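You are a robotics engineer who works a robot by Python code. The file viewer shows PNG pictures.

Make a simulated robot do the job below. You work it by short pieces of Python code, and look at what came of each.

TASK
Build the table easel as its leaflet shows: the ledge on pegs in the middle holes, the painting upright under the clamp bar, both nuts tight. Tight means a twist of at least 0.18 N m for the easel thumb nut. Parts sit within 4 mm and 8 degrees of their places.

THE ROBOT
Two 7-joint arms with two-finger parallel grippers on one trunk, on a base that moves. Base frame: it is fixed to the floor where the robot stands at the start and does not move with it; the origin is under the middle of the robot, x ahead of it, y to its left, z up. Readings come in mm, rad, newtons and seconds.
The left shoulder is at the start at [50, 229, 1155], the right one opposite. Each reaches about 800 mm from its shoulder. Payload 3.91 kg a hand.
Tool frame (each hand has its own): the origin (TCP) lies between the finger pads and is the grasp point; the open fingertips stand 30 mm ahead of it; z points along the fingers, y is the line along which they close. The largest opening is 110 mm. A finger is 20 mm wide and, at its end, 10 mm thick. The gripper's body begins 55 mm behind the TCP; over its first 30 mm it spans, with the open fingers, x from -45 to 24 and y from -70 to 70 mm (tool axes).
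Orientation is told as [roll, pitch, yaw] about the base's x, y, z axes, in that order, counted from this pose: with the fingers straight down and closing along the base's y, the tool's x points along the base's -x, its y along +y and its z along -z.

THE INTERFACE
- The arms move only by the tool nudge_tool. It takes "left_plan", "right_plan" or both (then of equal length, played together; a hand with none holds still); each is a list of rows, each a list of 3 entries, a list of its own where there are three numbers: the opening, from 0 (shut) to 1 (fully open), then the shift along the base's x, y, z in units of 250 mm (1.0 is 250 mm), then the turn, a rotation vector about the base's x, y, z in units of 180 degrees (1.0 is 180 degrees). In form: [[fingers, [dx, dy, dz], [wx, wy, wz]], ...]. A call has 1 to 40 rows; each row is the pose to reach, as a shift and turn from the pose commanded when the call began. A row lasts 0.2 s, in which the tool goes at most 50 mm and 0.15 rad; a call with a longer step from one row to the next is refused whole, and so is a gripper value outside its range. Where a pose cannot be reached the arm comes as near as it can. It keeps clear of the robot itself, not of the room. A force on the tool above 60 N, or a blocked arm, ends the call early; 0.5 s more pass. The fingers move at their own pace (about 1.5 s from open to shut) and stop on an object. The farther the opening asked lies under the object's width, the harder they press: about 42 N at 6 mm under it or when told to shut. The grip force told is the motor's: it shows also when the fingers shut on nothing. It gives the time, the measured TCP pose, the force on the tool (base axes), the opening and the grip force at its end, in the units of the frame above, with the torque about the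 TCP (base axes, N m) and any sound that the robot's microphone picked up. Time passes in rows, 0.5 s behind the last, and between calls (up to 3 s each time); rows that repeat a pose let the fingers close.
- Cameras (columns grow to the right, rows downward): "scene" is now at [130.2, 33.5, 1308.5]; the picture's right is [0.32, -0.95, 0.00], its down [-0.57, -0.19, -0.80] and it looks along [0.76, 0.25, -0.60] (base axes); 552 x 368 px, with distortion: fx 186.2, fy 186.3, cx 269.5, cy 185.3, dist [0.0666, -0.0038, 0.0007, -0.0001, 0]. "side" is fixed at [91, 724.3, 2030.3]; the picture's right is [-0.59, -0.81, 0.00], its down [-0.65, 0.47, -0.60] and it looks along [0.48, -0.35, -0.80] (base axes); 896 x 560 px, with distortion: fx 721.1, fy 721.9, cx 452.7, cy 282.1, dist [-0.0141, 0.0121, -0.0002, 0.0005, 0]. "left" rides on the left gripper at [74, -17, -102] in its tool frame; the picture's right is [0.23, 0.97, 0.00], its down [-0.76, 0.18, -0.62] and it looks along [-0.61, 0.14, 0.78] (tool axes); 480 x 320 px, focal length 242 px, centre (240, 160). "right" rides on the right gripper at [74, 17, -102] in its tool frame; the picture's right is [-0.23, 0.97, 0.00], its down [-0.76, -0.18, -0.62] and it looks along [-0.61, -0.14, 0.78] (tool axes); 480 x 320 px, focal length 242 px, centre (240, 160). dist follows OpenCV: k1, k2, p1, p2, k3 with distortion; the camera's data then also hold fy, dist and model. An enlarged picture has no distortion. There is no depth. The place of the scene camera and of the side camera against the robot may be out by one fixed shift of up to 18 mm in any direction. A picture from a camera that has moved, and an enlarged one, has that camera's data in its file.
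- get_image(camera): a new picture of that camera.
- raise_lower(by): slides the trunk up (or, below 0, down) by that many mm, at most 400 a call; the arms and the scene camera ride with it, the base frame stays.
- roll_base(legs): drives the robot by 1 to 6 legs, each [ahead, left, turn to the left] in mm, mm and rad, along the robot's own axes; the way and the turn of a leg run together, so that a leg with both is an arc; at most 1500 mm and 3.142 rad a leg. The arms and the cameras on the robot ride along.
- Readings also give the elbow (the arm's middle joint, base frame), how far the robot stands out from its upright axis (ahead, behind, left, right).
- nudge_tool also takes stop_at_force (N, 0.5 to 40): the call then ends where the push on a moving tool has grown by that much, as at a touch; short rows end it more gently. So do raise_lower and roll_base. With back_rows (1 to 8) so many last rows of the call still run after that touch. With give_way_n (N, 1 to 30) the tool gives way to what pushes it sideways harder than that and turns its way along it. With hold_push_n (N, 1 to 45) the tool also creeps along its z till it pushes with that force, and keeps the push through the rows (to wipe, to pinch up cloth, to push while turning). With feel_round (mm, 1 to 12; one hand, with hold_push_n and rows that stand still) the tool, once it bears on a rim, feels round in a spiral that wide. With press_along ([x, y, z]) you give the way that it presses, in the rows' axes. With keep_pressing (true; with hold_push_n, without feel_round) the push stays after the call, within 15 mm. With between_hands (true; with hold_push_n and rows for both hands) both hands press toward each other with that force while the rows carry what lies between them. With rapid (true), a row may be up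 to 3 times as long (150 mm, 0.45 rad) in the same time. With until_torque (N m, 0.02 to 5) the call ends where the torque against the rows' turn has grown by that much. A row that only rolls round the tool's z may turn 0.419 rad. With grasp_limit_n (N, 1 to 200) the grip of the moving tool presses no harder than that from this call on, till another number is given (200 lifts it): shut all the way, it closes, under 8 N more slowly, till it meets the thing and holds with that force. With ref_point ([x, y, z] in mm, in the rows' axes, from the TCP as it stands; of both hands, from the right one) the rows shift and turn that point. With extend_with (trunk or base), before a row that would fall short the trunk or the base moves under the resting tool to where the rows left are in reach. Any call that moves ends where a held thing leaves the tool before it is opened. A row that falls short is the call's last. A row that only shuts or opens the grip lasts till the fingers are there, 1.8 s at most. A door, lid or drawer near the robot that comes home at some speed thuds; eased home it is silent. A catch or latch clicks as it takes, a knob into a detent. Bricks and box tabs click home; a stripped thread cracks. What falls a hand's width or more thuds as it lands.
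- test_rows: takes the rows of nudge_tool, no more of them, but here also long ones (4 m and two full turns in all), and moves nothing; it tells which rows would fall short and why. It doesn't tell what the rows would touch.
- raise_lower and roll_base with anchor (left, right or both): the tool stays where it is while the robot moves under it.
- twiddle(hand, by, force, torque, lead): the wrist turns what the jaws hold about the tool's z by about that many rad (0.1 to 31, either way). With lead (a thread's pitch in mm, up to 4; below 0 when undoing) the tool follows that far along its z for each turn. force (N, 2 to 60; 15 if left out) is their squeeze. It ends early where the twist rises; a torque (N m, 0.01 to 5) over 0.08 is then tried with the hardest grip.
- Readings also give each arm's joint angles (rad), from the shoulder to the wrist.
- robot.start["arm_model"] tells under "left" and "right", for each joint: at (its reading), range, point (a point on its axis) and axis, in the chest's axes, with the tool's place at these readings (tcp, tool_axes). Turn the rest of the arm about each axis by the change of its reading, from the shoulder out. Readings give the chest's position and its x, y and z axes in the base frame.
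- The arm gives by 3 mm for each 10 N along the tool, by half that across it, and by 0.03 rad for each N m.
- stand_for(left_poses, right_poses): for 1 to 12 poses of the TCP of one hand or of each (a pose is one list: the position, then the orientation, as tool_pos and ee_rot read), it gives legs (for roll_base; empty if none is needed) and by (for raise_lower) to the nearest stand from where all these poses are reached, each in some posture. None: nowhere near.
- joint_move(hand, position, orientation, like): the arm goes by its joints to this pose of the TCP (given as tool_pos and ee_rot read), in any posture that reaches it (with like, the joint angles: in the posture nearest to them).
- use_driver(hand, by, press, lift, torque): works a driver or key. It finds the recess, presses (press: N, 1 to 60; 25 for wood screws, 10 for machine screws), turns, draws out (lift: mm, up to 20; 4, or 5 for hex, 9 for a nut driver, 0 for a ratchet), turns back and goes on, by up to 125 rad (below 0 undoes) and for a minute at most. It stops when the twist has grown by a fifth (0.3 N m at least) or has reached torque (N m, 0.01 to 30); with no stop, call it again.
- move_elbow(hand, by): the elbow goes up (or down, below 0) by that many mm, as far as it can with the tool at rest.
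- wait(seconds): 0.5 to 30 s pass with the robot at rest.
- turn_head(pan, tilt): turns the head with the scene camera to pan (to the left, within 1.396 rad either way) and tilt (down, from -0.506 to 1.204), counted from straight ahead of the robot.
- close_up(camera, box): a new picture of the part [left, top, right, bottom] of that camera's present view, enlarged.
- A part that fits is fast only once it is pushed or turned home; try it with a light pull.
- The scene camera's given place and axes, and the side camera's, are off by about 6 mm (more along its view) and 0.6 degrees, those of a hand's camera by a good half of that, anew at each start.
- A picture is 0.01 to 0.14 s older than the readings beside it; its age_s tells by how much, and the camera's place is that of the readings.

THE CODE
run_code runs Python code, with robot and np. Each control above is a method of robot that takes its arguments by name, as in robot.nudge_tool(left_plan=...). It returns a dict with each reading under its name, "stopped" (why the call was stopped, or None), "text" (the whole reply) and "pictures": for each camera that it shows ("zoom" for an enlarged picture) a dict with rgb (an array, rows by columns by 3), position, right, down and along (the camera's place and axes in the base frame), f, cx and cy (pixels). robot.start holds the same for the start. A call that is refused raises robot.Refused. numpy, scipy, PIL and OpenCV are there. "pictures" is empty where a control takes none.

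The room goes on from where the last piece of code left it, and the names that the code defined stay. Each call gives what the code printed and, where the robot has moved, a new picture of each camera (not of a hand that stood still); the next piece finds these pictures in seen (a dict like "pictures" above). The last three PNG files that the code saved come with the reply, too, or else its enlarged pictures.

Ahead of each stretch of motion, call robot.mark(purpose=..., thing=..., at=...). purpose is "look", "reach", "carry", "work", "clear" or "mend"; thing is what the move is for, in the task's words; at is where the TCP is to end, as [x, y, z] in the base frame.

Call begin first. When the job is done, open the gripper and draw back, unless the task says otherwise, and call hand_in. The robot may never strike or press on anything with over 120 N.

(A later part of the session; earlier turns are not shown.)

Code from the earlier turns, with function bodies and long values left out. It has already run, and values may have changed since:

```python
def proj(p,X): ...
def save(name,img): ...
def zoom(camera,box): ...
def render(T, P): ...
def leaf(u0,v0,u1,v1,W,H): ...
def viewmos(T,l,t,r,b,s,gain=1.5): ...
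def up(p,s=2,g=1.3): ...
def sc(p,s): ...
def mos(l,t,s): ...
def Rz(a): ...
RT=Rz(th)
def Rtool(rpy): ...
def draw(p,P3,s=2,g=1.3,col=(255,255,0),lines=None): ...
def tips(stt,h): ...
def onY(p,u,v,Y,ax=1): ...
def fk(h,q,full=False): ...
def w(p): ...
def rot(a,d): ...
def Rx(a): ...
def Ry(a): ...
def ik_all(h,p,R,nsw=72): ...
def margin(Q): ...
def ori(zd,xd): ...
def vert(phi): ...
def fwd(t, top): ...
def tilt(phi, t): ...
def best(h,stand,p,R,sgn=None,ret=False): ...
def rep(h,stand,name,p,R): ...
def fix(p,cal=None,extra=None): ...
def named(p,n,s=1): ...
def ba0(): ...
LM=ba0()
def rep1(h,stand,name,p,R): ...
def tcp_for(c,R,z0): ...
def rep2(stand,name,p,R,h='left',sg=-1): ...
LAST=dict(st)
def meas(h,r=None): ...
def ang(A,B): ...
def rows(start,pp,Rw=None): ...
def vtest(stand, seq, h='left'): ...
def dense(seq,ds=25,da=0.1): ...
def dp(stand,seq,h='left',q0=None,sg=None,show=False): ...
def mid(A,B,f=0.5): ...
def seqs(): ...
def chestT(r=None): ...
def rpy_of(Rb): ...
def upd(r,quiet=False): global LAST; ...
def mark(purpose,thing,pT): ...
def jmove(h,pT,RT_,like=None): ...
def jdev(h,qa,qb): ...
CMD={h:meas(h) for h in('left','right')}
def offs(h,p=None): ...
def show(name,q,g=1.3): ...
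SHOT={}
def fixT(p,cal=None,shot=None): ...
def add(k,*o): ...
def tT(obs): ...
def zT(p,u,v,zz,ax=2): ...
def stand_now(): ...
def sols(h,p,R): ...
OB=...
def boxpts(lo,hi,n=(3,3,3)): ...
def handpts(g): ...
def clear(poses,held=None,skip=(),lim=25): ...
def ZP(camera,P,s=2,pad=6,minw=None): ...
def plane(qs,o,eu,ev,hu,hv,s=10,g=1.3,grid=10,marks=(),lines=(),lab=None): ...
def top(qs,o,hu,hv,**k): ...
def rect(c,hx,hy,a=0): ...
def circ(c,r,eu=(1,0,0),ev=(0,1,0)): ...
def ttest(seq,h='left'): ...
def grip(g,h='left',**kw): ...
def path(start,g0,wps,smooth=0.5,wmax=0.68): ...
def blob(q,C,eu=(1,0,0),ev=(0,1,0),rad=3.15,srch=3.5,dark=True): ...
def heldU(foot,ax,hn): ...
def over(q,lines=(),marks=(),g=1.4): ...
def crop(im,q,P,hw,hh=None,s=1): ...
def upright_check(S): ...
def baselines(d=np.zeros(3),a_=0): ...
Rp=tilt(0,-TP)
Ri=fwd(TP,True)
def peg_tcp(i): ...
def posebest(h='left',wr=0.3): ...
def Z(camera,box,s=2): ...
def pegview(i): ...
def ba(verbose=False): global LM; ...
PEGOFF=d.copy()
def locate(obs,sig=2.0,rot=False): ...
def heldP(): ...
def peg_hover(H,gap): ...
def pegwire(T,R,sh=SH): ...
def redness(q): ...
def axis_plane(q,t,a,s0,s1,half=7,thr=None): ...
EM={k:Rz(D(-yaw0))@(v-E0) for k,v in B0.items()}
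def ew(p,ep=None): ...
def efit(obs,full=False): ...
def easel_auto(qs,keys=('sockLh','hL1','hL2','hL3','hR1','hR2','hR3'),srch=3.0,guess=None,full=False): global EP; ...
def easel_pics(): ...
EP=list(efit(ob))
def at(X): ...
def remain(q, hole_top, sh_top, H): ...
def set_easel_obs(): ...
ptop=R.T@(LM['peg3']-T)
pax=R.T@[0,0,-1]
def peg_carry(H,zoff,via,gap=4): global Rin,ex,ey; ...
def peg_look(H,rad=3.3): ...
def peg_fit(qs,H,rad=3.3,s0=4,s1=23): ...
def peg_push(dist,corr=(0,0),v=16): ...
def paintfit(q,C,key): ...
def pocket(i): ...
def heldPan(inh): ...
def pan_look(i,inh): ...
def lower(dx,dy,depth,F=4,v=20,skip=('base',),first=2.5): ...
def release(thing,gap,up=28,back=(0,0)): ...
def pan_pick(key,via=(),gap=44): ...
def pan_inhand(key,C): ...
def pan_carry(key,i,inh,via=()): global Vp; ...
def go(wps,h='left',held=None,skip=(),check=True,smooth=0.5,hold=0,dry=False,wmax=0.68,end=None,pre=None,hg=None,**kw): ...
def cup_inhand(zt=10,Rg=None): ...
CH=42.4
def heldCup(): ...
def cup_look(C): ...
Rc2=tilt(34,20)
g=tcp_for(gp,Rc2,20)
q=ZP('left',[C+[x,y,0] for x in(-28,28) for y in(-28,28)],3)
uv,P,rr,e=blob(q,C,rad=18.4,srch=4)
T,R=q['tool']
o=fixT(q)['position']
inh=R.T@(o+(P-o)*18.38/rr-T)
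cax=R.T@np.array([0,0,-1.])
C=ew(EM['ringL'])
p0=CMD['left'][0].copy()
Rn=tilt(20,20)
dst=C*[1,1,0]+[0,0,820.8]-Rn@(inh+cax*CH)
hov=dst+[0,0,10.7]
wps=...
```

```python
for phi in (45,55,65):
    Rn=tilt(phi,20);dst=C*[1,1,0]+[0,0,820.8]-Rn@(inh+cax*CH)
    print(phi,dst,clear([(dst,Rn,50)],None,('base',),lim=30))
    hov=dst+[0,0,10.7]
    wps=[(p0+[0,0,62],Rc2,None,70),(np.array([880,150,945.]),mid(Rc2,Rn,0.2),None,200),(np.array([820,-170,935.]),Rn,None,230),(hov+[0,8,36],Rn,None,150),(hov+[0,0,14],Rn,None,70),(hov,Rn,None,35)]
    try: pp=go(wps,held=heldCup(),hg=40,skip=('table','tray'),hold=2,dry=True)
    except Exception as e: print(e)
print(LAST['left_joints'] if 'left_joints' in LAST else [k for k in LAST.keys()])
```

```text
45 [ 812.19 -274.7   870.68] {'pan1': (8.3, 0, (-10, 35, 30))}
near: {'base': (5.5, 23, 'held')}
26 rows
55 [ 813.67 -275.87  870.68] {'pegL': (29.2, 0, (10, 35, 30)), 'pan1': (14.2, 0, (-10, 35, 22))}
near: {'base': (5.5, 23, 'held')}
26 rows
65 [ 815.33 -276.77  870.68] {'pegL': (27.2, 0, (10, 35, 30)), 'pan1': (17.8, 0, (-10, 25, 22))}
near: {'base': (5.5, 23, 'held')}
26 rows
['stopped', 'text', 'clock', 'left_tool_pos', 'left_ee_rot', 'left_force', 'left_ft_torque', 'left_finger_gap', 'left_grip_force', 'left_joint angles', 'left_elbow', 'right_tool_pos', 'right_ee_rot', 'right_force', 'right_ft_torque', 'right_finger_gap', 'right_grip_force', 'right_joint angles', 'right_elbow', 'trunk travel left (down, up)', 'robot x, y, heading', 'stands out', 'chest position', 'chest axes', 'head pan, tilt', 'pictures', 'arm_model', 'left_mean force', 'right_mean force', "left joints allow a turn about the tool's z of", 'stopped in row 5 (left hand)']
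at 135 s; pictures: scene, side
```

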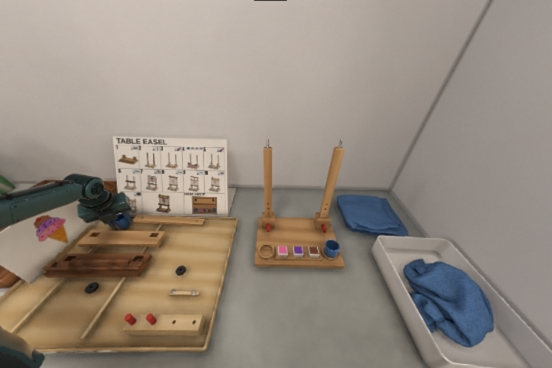

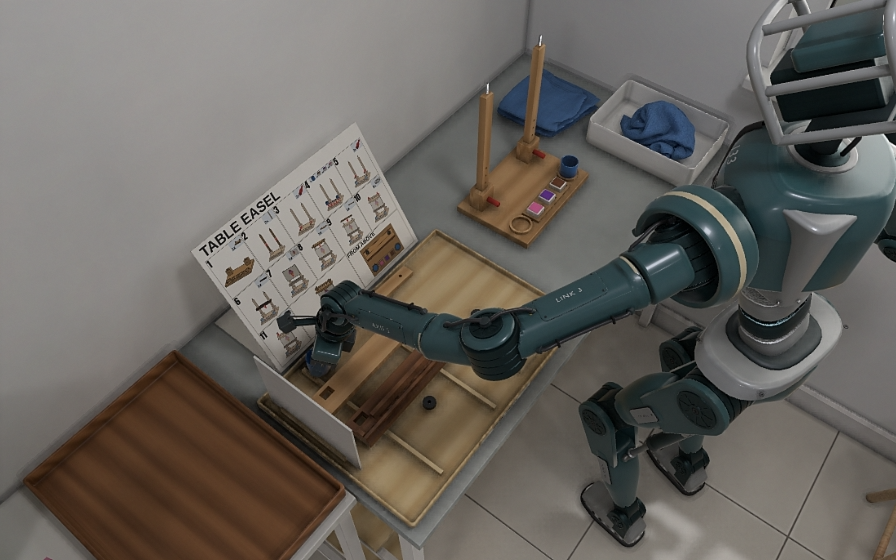

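```python
Rn=tilt(45,20);dst=C*[1,1,0]+[0,0,820.8]-Rn@(inh+cax*CH);hov=dst+[0,0,10.9]
wps=[(p0+[0,0,62],Rc2,None,70),(np.array([880,150,945.]),mid(Rc2,Rn,0.2),None,200),(np.array([820,-170,935.]),Rn,None,230),(hov+[0,8,36],Rn,None,150),(hov+[0,0,14],Rn,None,70),(hov,Rn,None,35)]
mark('carry','cup',dst)
r=go(wps,held=heldCup(),hg=40,skip=('table','tray'),hold=2)
qc,sc1,dc1=cup_look(C)
```

```text
near: {'base': (5.7, 23, 'held')}
26 rows
t 140.2 stopped: None | L [ 811.24 -273.47  879.  ] dcmd [-0.96  1.23 -2.58] drot [ 0.   -0.15 -0.14] gap 40.0 gripF 20.6
   F [-0.02  0.63  0.1 ] M [ 0.02 -0.02  0.02] q [ 1.04  0.48 -1.36  1.68  0.82 -1.78 -0.96] elbow [ 707.  -26. 1069.] chest z 1206.3
   > left joints allow a turn about the tool's z of: [2.269, -4.363]
at 140 s; pictures: scene, left, side, a.png
```

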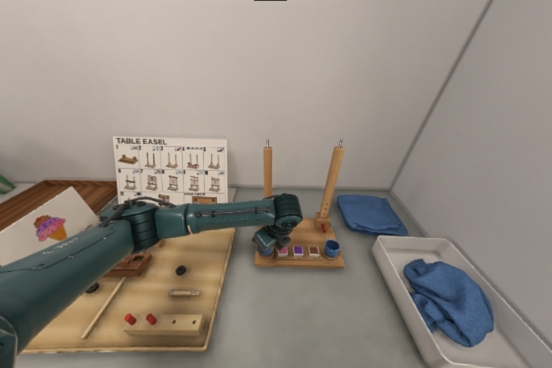

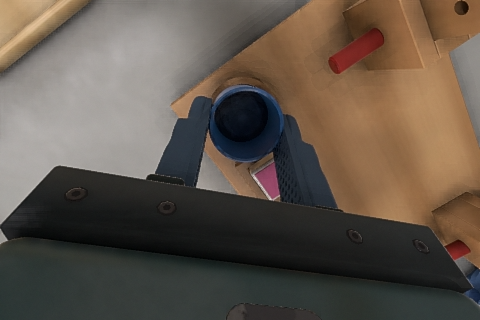

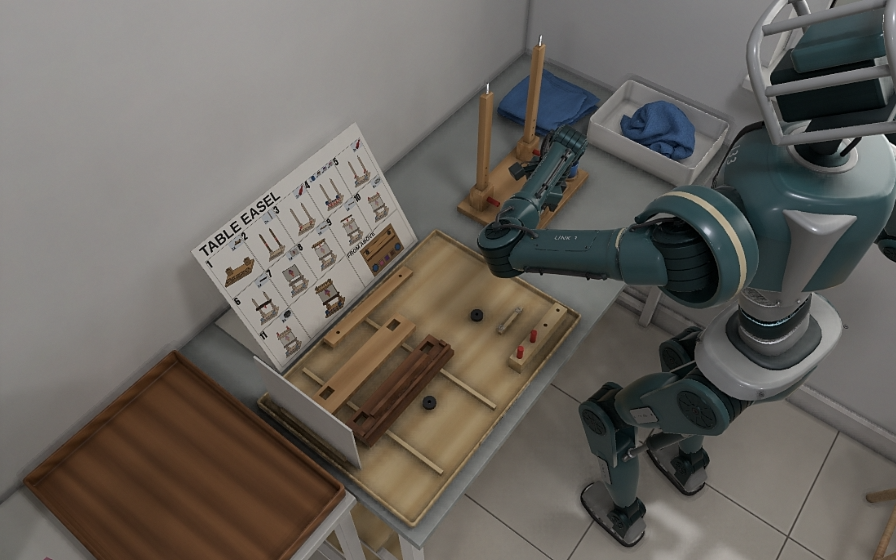

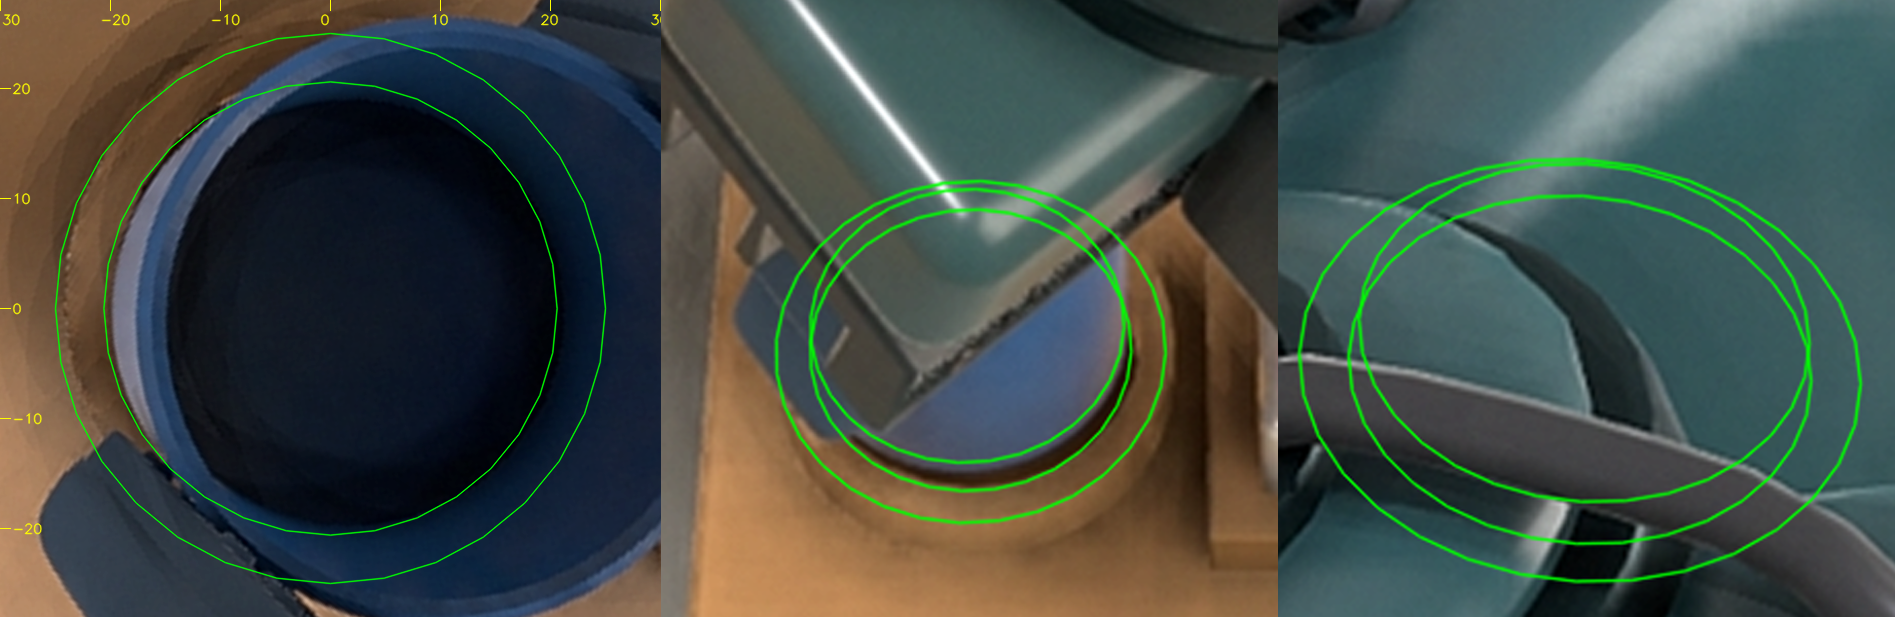

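```python
T,R=posebest();B=T+R@(inh+cax*CH);print('pred bottom',B,C)
qq=Z('left',[160,50,310,180],2)
L=[circ(C,20.6),circ(C,25.0),circ(C*[1,1,0]+[0,0,820.8],25)]
rim=T+R@inh
im=over(qq,L+[circ(rim,18.38),circ(B,20)],g=1.4)
save('a.png',np.hstack([im,over(qq,[],g=1.6)])[:, :1990])
print(im.shape, EM.keys())
save('b.png',np.hstack([crop(over(sc1,[],g=1.3),sc1,C+[0,0,8],120,100,4),crop(over(sc1,L+[circ(B+[0,0,1],20)],g=1.3),sc1,C+[0,0,8],120,100,4)]))
```

```text
pred bottom [ 819.45 -266.49  830.94] [ 819.64 -266.85  826.5 ]
(640, 960, 3) dict_keys(['sockLh', 'sockRh', 'sockLc', 'sockRc', 'baseFL', 'baseFLb', 'baseBL', 'ringL', 'sLa', 'sLb', 'sLc', 'sLd', 'sRa', 'sRb', 'sRc', 'sRd', 'ringR', 'pk1a', 'pk1d', 'pk1b', 'pk1c', 'pk2a', 'pk2b', 'pk3b', 'pk3c', 'hL1', 'hL2', 'hL3', 'hR1', 'hR2', 'hR3'])
at 140 s; pictures: a.png, b.png
```

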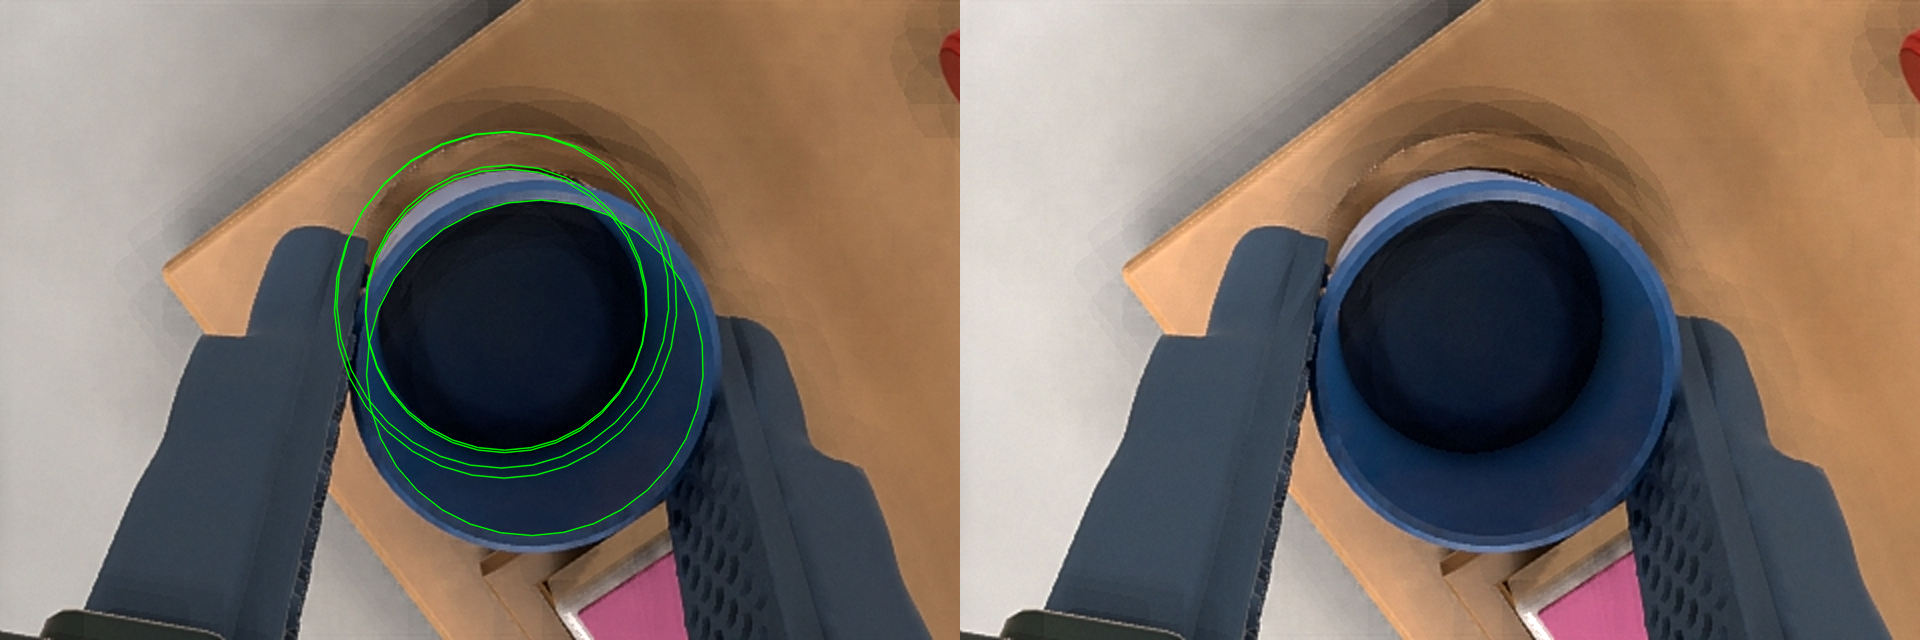

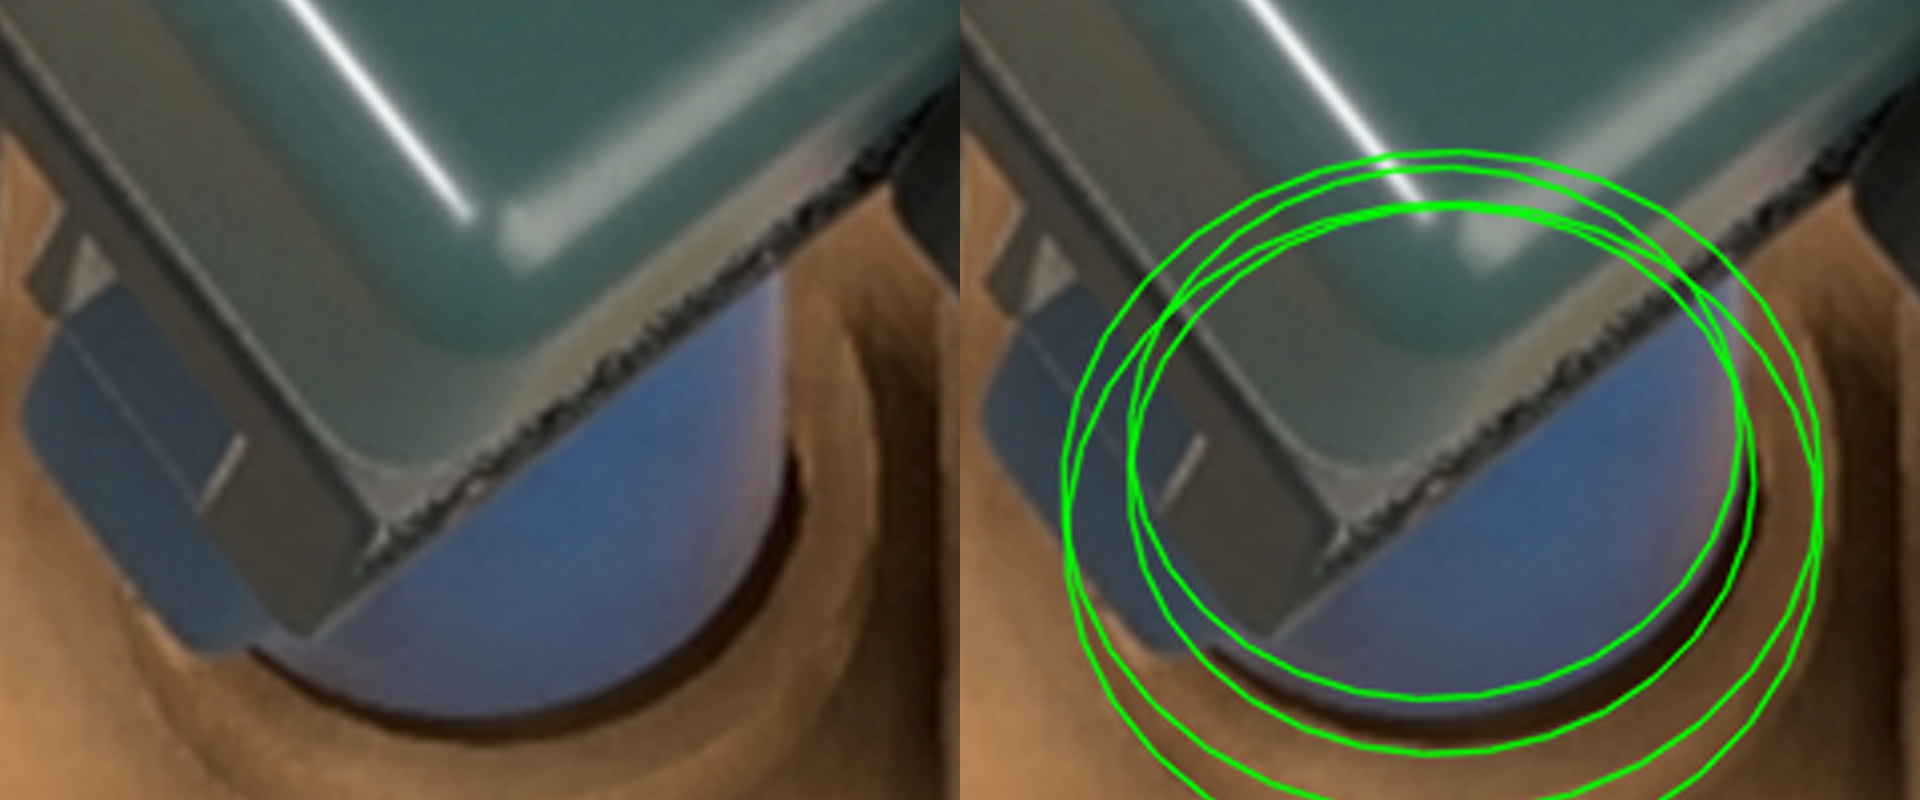

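```python
mark('carry','cup',dst)
r=lower(0.1,-0.2,10.9)
qc,sc1,dc1=cup_look(C)
```

```text
4 rows
t 141.9 stopped: stopped in row 4 (left hand): the force on the tool changed by as much as was asked; the commanded pose now lies on the row's line, as far along as the tool got | L [ 811.77 -275.19  869.8 ] dcmd [-0.52 -0.29 -0.88] drot [ 0.   -0.15 -0.14] gap 40.0 gripF 20.6
   F [-0.2  -0.67  0.3 ] M [0.   0.   0.01] q [ 1.03  0.47 -1.37  1.66  0.8  -1.76 -0.96] elbow [ 704.  -25. 1061.] chest z 1206.3
   > left joints allow a turn about the tool's z of: [2.269, -4.887]
   > stopped in row 4 (left hand): the force on the tool changed by as much as was asked; the commanded pose now lies on the row's line, as far along as the tool got
went down 11.776810867108907
at 142 s; pictures: scene, left, side, a.png
```

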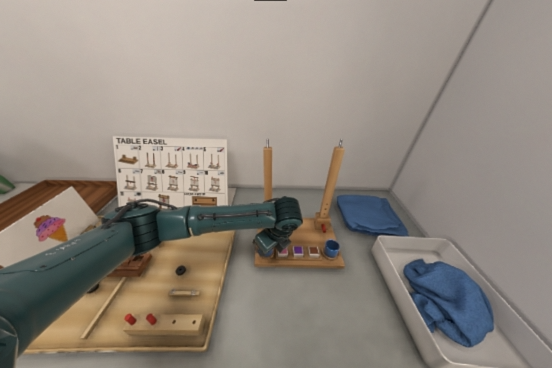

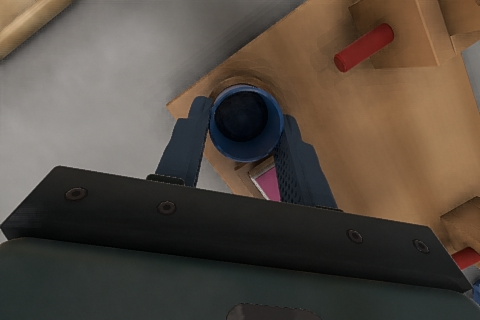

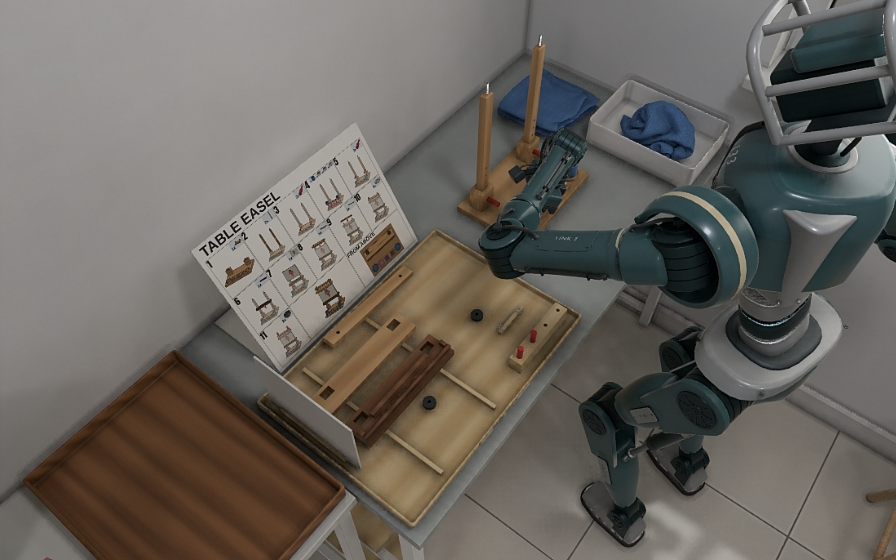

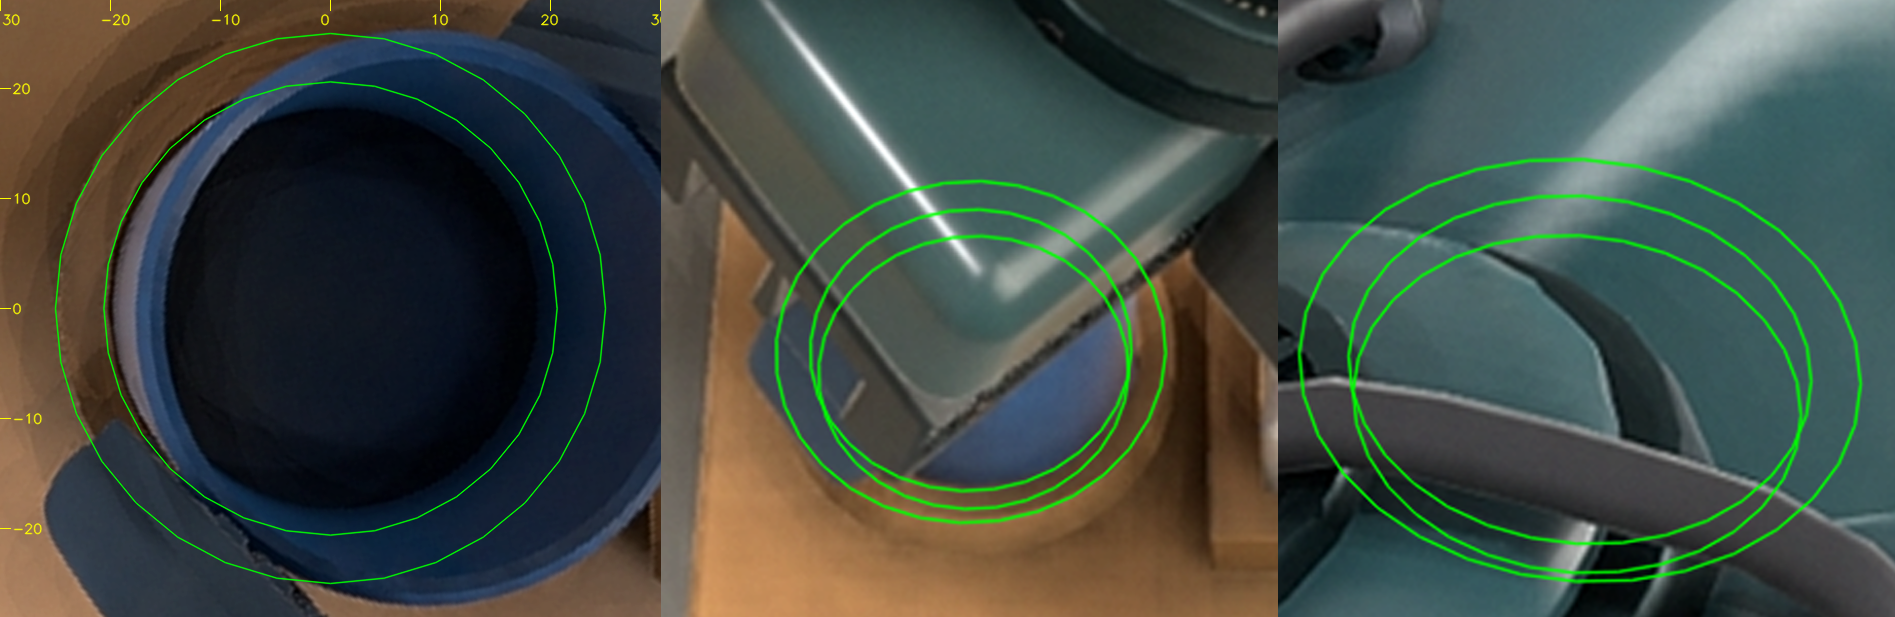

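```python
r=release('cup',50,up=36)
OB['cup2']=(np.r_[C[:2]-20,820],np.r_[C[:2]+20,863.5])
print(PEGOFF)
g=peg_tcp(2)+PEGOFF+[-0.6,0,0.4];print(g)
p0,R0=CMD['left']
wps=[(p0+[-15,15,22],R0,None,140),(np.array([700,-110,930.]),mid(R0,Rp,0.75),28,200),(g+[0,0,42],Rp,28,170),(g+[0,0,12],Rp,28,70),(g,Rp,28,35)]
pp=go(wps,skip=('peg2',),hold=1,dry=True)
```

```text
4 rows
t 143.4 stopped: None | L [ 813.31 -274.91  906.2 ] dcmd [ 1.02 -0.02 -0.48] drot [-0.07 -0.23 -0.18] gap 50.2 gripF 0.0
   F [-0.14 -0.48  0.4 ] M [0.   0.   0.03] q [ 1.08  0.48 -1.32  1.71  0.85 -1.83 -0.96] elbow [ 712.  -25. 1075.] chest z 1206.3
   > left joints allow a turn about the tool's z of: [2.269, -4.189]
[-2.23  0.45  2.3 ]
[636.36 -24.96 874.28]
near: {'pegblock': (6.0, 17, (10, 14, 30)), 'peg1': (9.1, 17, (0, -30, 5))}
19 rows
at 143 s; pictures: scene, left, side
```

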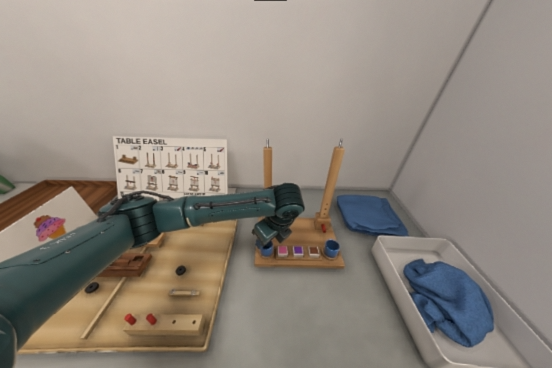

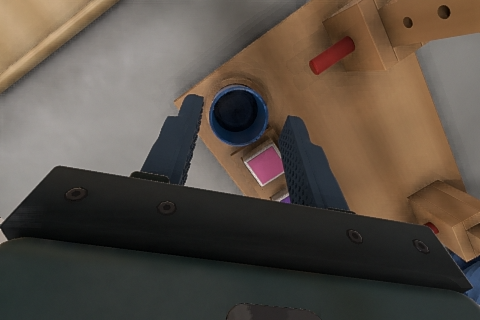

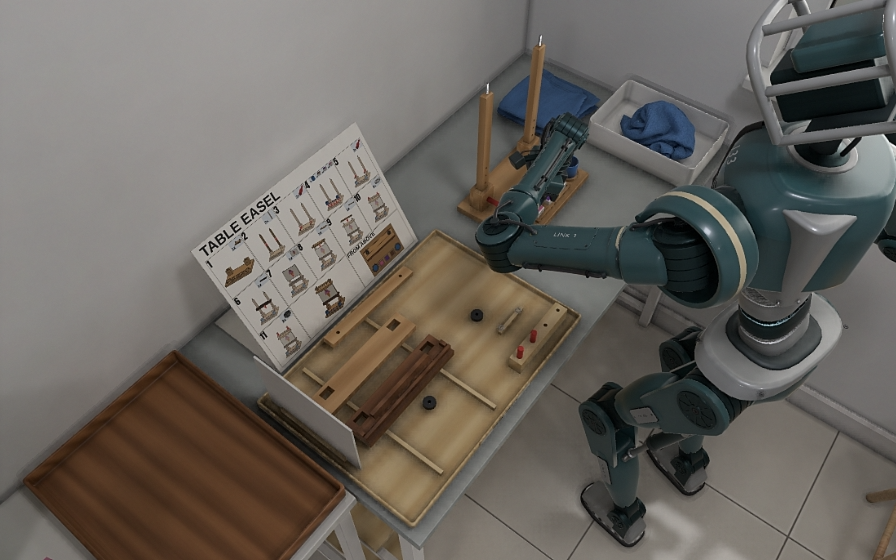

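```python
mark('reach','peg',g)
r=go(wps,skip=('peg2',),hold=1)
l8=Z('left',[40,40,290,170],3)
pts=[LM['peg2'],LM['peg1'],LM['wL'],LM['wR']]
print(proj(fixT(l8),np.array(pts)))
save('a.png',over(l8,[circ(LM['peg2'],5.65),circ(LM['peg1'],5.65),circ(LM['wL'],6),circ(LM['wR'],6)],g=1.3))
print([k for k in LM])
```

```text
near: {'pegblock': (6.0, 17, (10, 14, 30)), 'peg1': (9.1, 17, (0, -30, 5))}
19 rows
t 147.4 stopped: None | L [635.74 -24.78 873.6 ] dcmd [-0.62  0.18 -0.68] drot [ 0.05  0.01 -0.06] gap 28.2 gripF 0.1
   F [-0.47 -0.17  0.1 ] M [-0.01 -0.01 -0.02] q [ 0.79  1.36 -1.32  2.    1.69 -1.55 -2.27] elbow [ 576.  193. 1150.] chest z 1207.2
   > left joints allow a turn about the tool's z of: [0.698, -5.236]
[[1169.55  702.65]
 [ 697.48  610.47]
 [1523.56 -528.09]
 [2280.92 -213.89]]
['u1h0', 'u1h1', 'u1h2', 'u1h3', 'u2h0', 'u2h1', 'u2h2', 'u2h3', 'topL', 'topR', 'nutR', 'nutL', 'wL', 'wR', 'peg2', 'peg3', 'peg4', 'pink', 'purple', 'cupR', 'cupL', 'sockLh', 'sockRh', 'sockLc', 'sockRc', 'baseFL', 'baseFLb', 'baseBL', 'ringL', 'peg1', 'blkFL', 'blkFR', 'blkFRb', 'blkFLb', 'sLa', 'sLb', 'sLc', 'sLd', 'sRa', 'sRb', 'sRc', 'sRd', 'ringR', 'pk1a', 'pk1d', 'pk1b', 'pk1c', 'pk2a', 'pk2b', 'pk3b', 'pk3c', 'brown']
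at 147 s; pictures: scene, left, side, a.png
```

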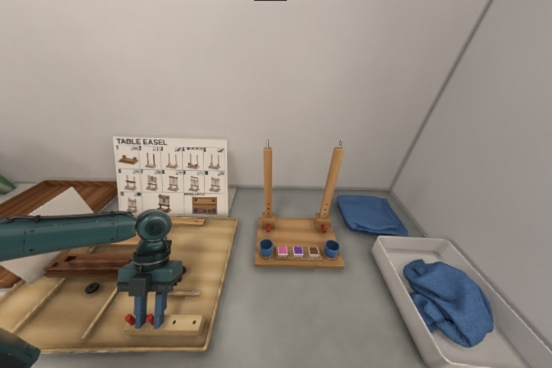

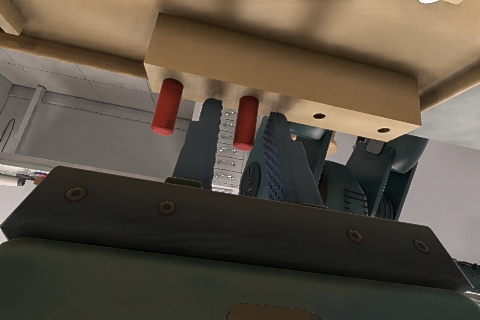

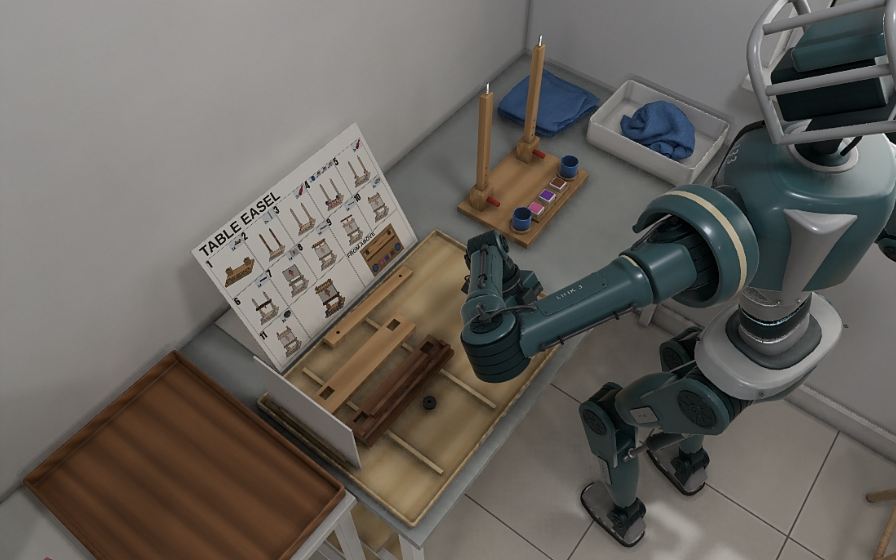

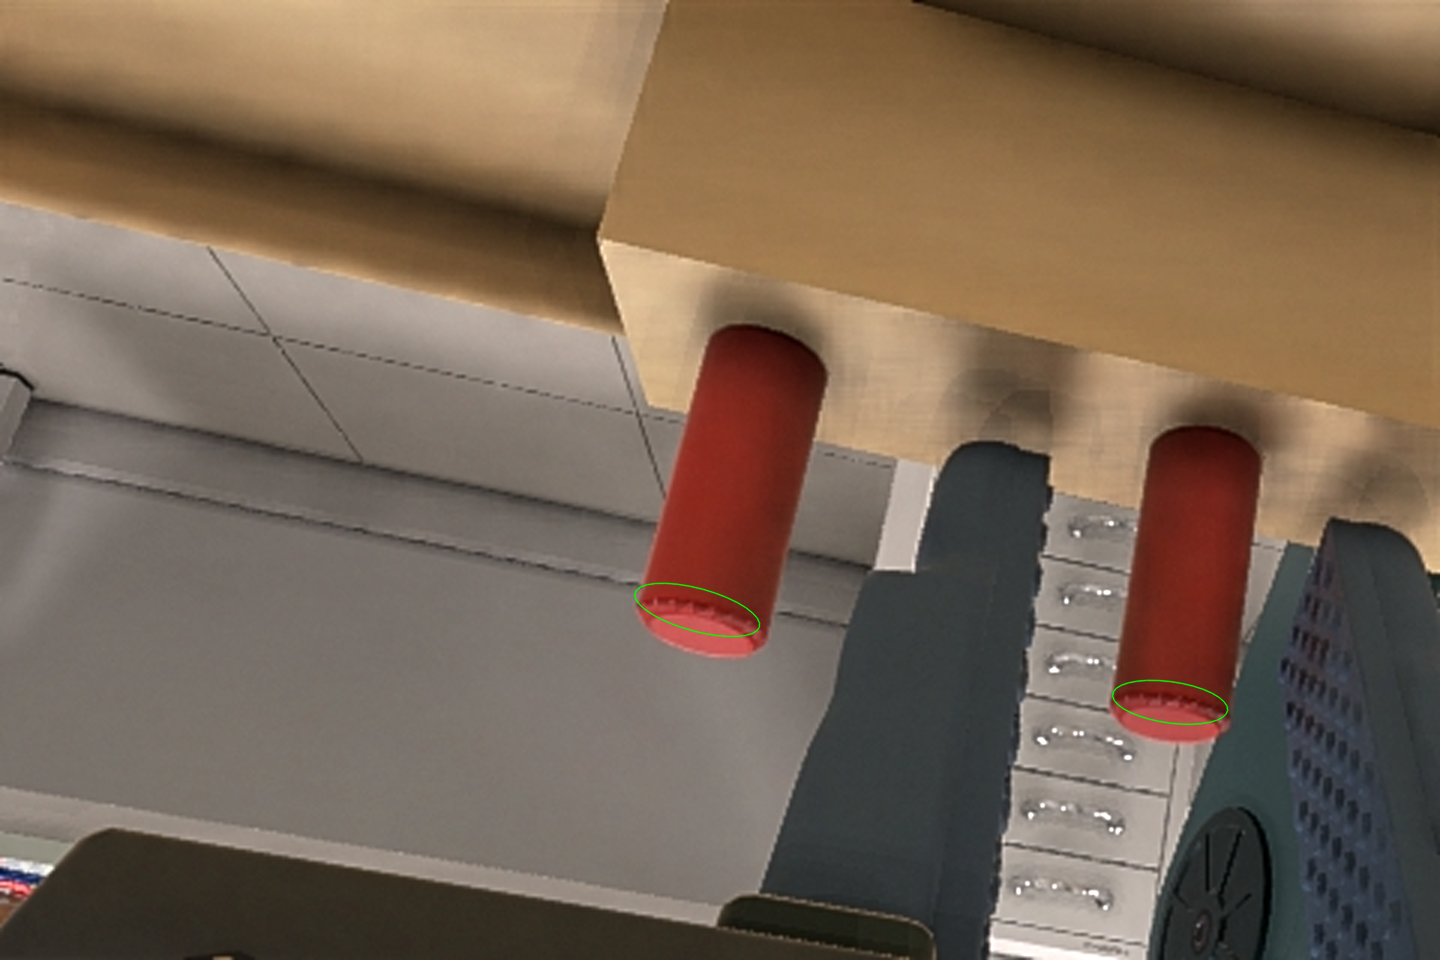

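```python
for k in ('blkFL','blkFR','blkFRb','blkFLb'): print(k,LM[k],proj(fixT(l8),LM[k]))
obs=[(l8,1170,722,LM['peg2']),(l8,703.5,633,LM['peg1']),(l8,598,239,LM['blkFL'])]
T,R=locate(obs);print(T,CMD['left'][0],R.T@(LM['peg2']-T))
```

```text
blkFL [614.16  33.8  838.42] [[642.32 382.55]]
blkFR [ 614.1  -129.11  838.42] [[1999.37  676.89]]
blkFRb [ 614.77 -129.76  804.93] [[1997.43  437.46]]
blkFLb [613.99  33.29 804.95] [[717.9 131.1]]
locate [-25.8    1.56  -7.91] res mm [ 5.48 -2.33 -4.22 -4.53 -0.72  6.49]
[610.38 -23.35 866.17] [636.36 -24.96 874.28] [ 13.22   2.05 -11.37]
at 147 s; pictures: none, as the robot has not moved
```

```python
SHOT.pop(l8['shot'],None)
obs=[(l8,1170,722,LM['peg2']),(l8,703.5,633,LM['peg1']),(l8,650,404,LM['blkFL'])]
T,R=locate(obs);print(T,CMD['left'][0],R.T@(LM['peg2']-T))
err=R@(R.T@(LM['peg2']-T)-[-6,0,9]);print('move by',err)
```

```text
locate [ 2.08  0.66 -1.22] res mm [ 0.03  0.03  0.09 -0.07 -0.12  0.02]
[638.26 -24.24 872.86] [636.36 -24.96 874.28] [-5.78  1.17 10.1 ]
move by [-0.46 -1.17 -1.03]
at 147 s; pictures: none, as the robot has not moved
```

```python
p0=CMD['left'][0].copy();t_=p0+[-0.4,-1.0,-0.9]
mark('reach','peg',t_)
r=go([(t_,Rp,18,10)],check=False,smooth=0.2,skip=tuple(OB),end=0,grasp_limit_n=200)
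l9=Z('left',[40,40,290,170],3)
T,R=posebest()
print(ptop,pax)
save('a.png',over(l9,pegwire(T,R,0.1),g=1.3))
```

```text
3 rows
t 148.6 stopped: None | L [635.29 -25.59 873.2 ] dcmd [-0.67  0.37 -0.18] drot [ 0.    0.07 -0.14] gap 10.0 gripF 42.0
   F [-0.34 -0.11  1.5 ] M [-0.03  0.02 -0.01] q [ 0.79  1.35 -1.32  2.    1.69 -1.55 -2.27] elbow [ 577.  193. 1148.] chest z 1207.3
   > left joints allow a turn about the tool's z of: [0.698, -5.236]
[-6.2   0.    8.61] [0.57 0.   0.82]
at 149 s; pictures: scene, left, side, a.png
```

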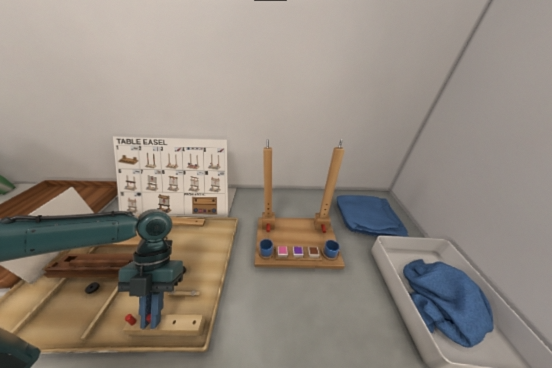

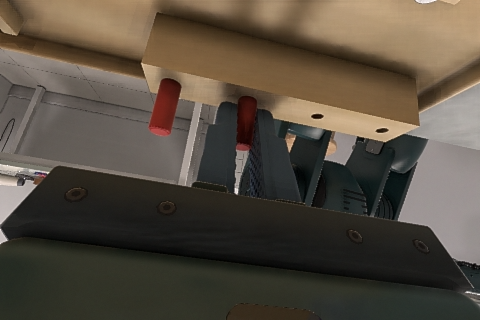

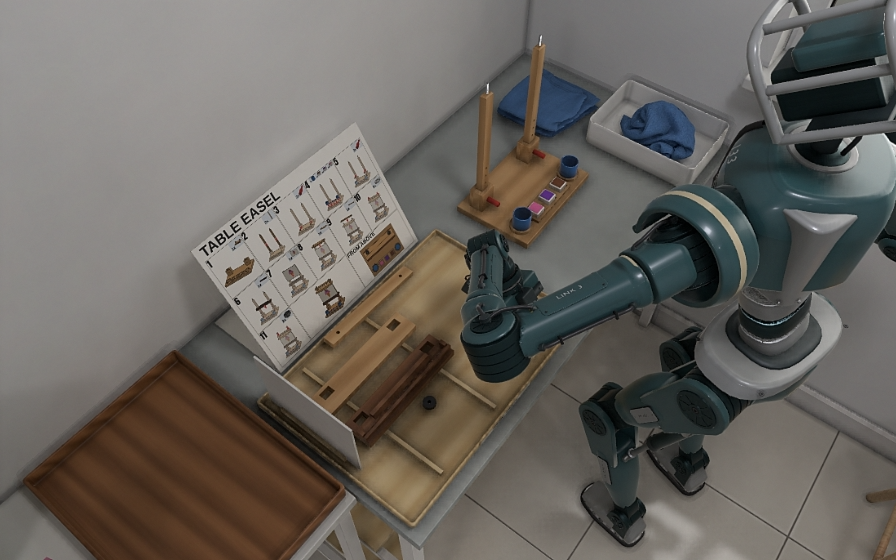

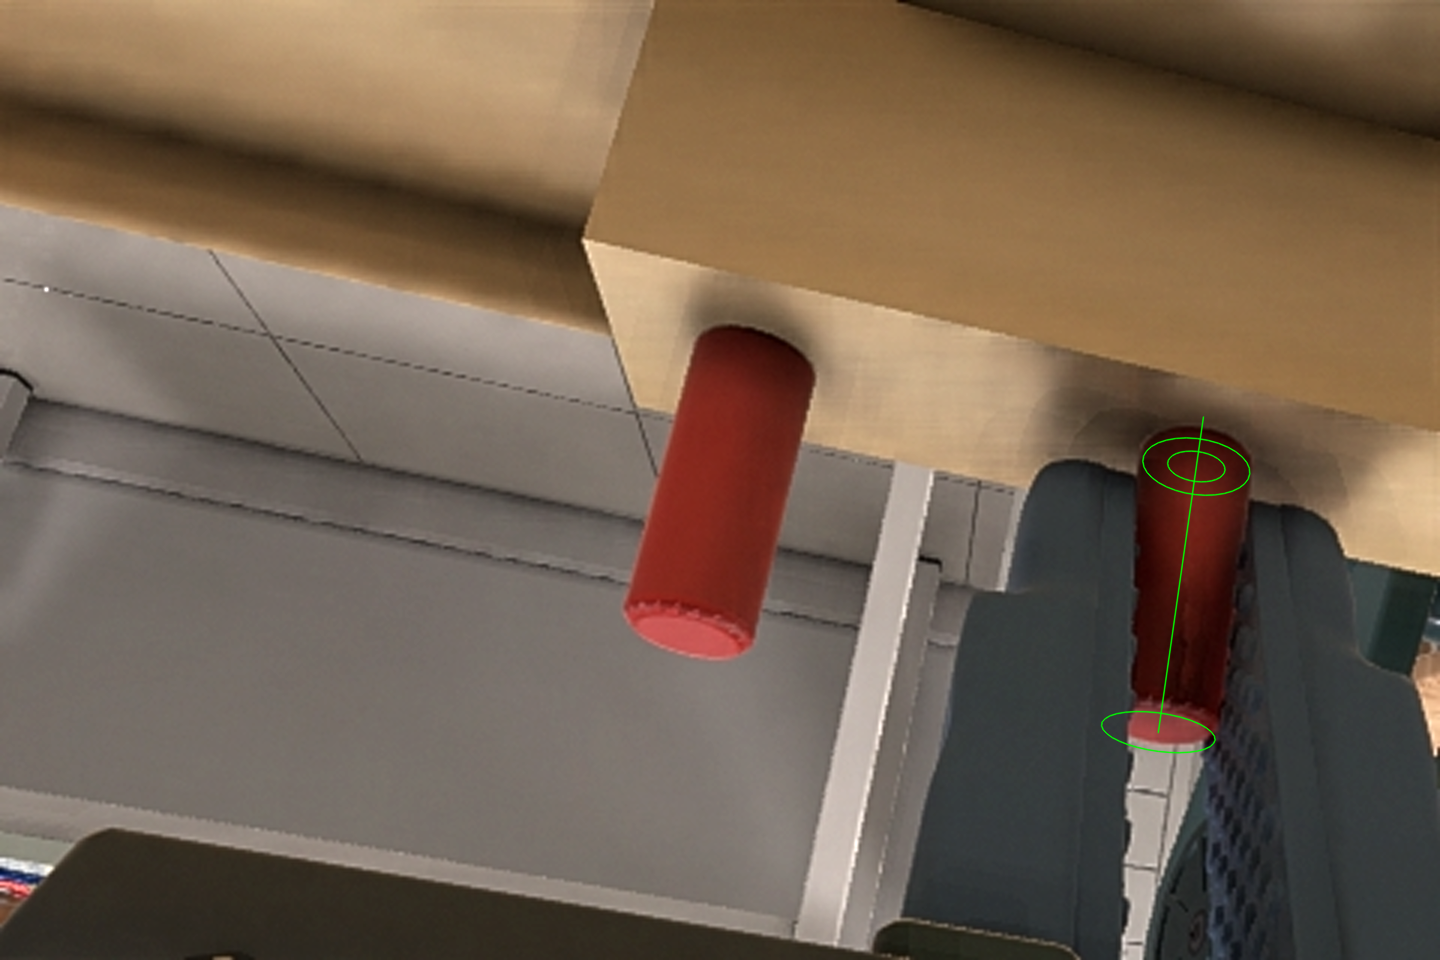

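```python
T,R=locate([(l9,690,635,LM['peg1']),(l9,637,407,LM['blkFL']),(l9,1163,723,LM['peg2'])])
ptop=R.T@(LM['peg2']-T);print(ptop);ptop[1]=0
OB.pop('peg2',None)
sb,sc_=easel_pics();easel_auto([sb,sc_],srch=4);print(EP)
H=ew(EM['hR2']);print(H)
via=[(np.array([665,-110,950.]),mid(Rp,Ri,0.3),None,170),(np.array([760,-330,965.]),mid(Rp,Ri,0.72),None,220)]
r=peg_carry(H,[0,-0.3,0.9],via)
F0=RT.T@np.array(r['left_mean force'])
la,sa=peg_look(H,3.15)
off,sl=peg_fit([la,sa],H,3.15)
```

```text
locate [ 1.69  0.66 -1.26] res mm [ 0.12  0.01  0.01 -0.25 -0.14  0.24]
[-5.57  0.23  9.  ]
skip side sockLh 2.55 0.27
skip scene sockLh 3.16 0.31
[('side', 'hL1'), ('side', 'hL2'), ('side', 'hL3'), ('side', 'hR1'), ('side', 'hR2'), ('side', 'hR3'), ('scene', 'hL1'), ('scene', 'hL2'), ('scene', 'hL3'), ('scene', 'hR1'), ('scene', 'hR2'), ('scene', 'hR3')]
easel [ 932.31 -364.21    1.41] res [ 0.3 -0.1  0.3 -0.2  0.3 -0.2  0.3  0.   0.3 -0.1  0.3 -0.1 -0.2 -0.2 -0.2 -0.2 -0.2 -0.3 -0.3 -0.1 -0.2 -0.2 -0.2 -0.3]
[np.float64(932.3065954452446), np.float64(-364.2143539485478), np.float64(1.4119808675859906)]
[ 926.95 -459.38  911.6 ]
near: {'upR': (3.7, 22, 'held')}
25 rows
t 153.7 stopped: None | L [ 858.5  -461.43  921.1 ] dcmd [-0.24 -0.07 -0.79] drot [ 0.23 -0.04  0.16] gap 10.3 gripF 42.4
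   F [ 0.6 -0.8 -0.7] M [ 0.01 -0.01 -0.01] q [ 1.21  0.01 -1.67  1.33  0.28 -1.55 -1.36] elbow [ 704. -171. 1093.] chest z 1203.4
   > left joints allow a turn about the tool's z of: [2.094, -4.189]
left hole off [ 0.   -0.06 -0.53] 3.13 0.027 width 5.8
side hole off [-0.01  0.29  0.29] 3.09 0.079 width 6.76
slope deg (Y,z) [1.82 1.01] pred [1.5  0.33] easel yaw 1.4119808675859906 offset from hole axis [0.06 1.43]
at 154 s; pictures: scene, left, side, a.png
```

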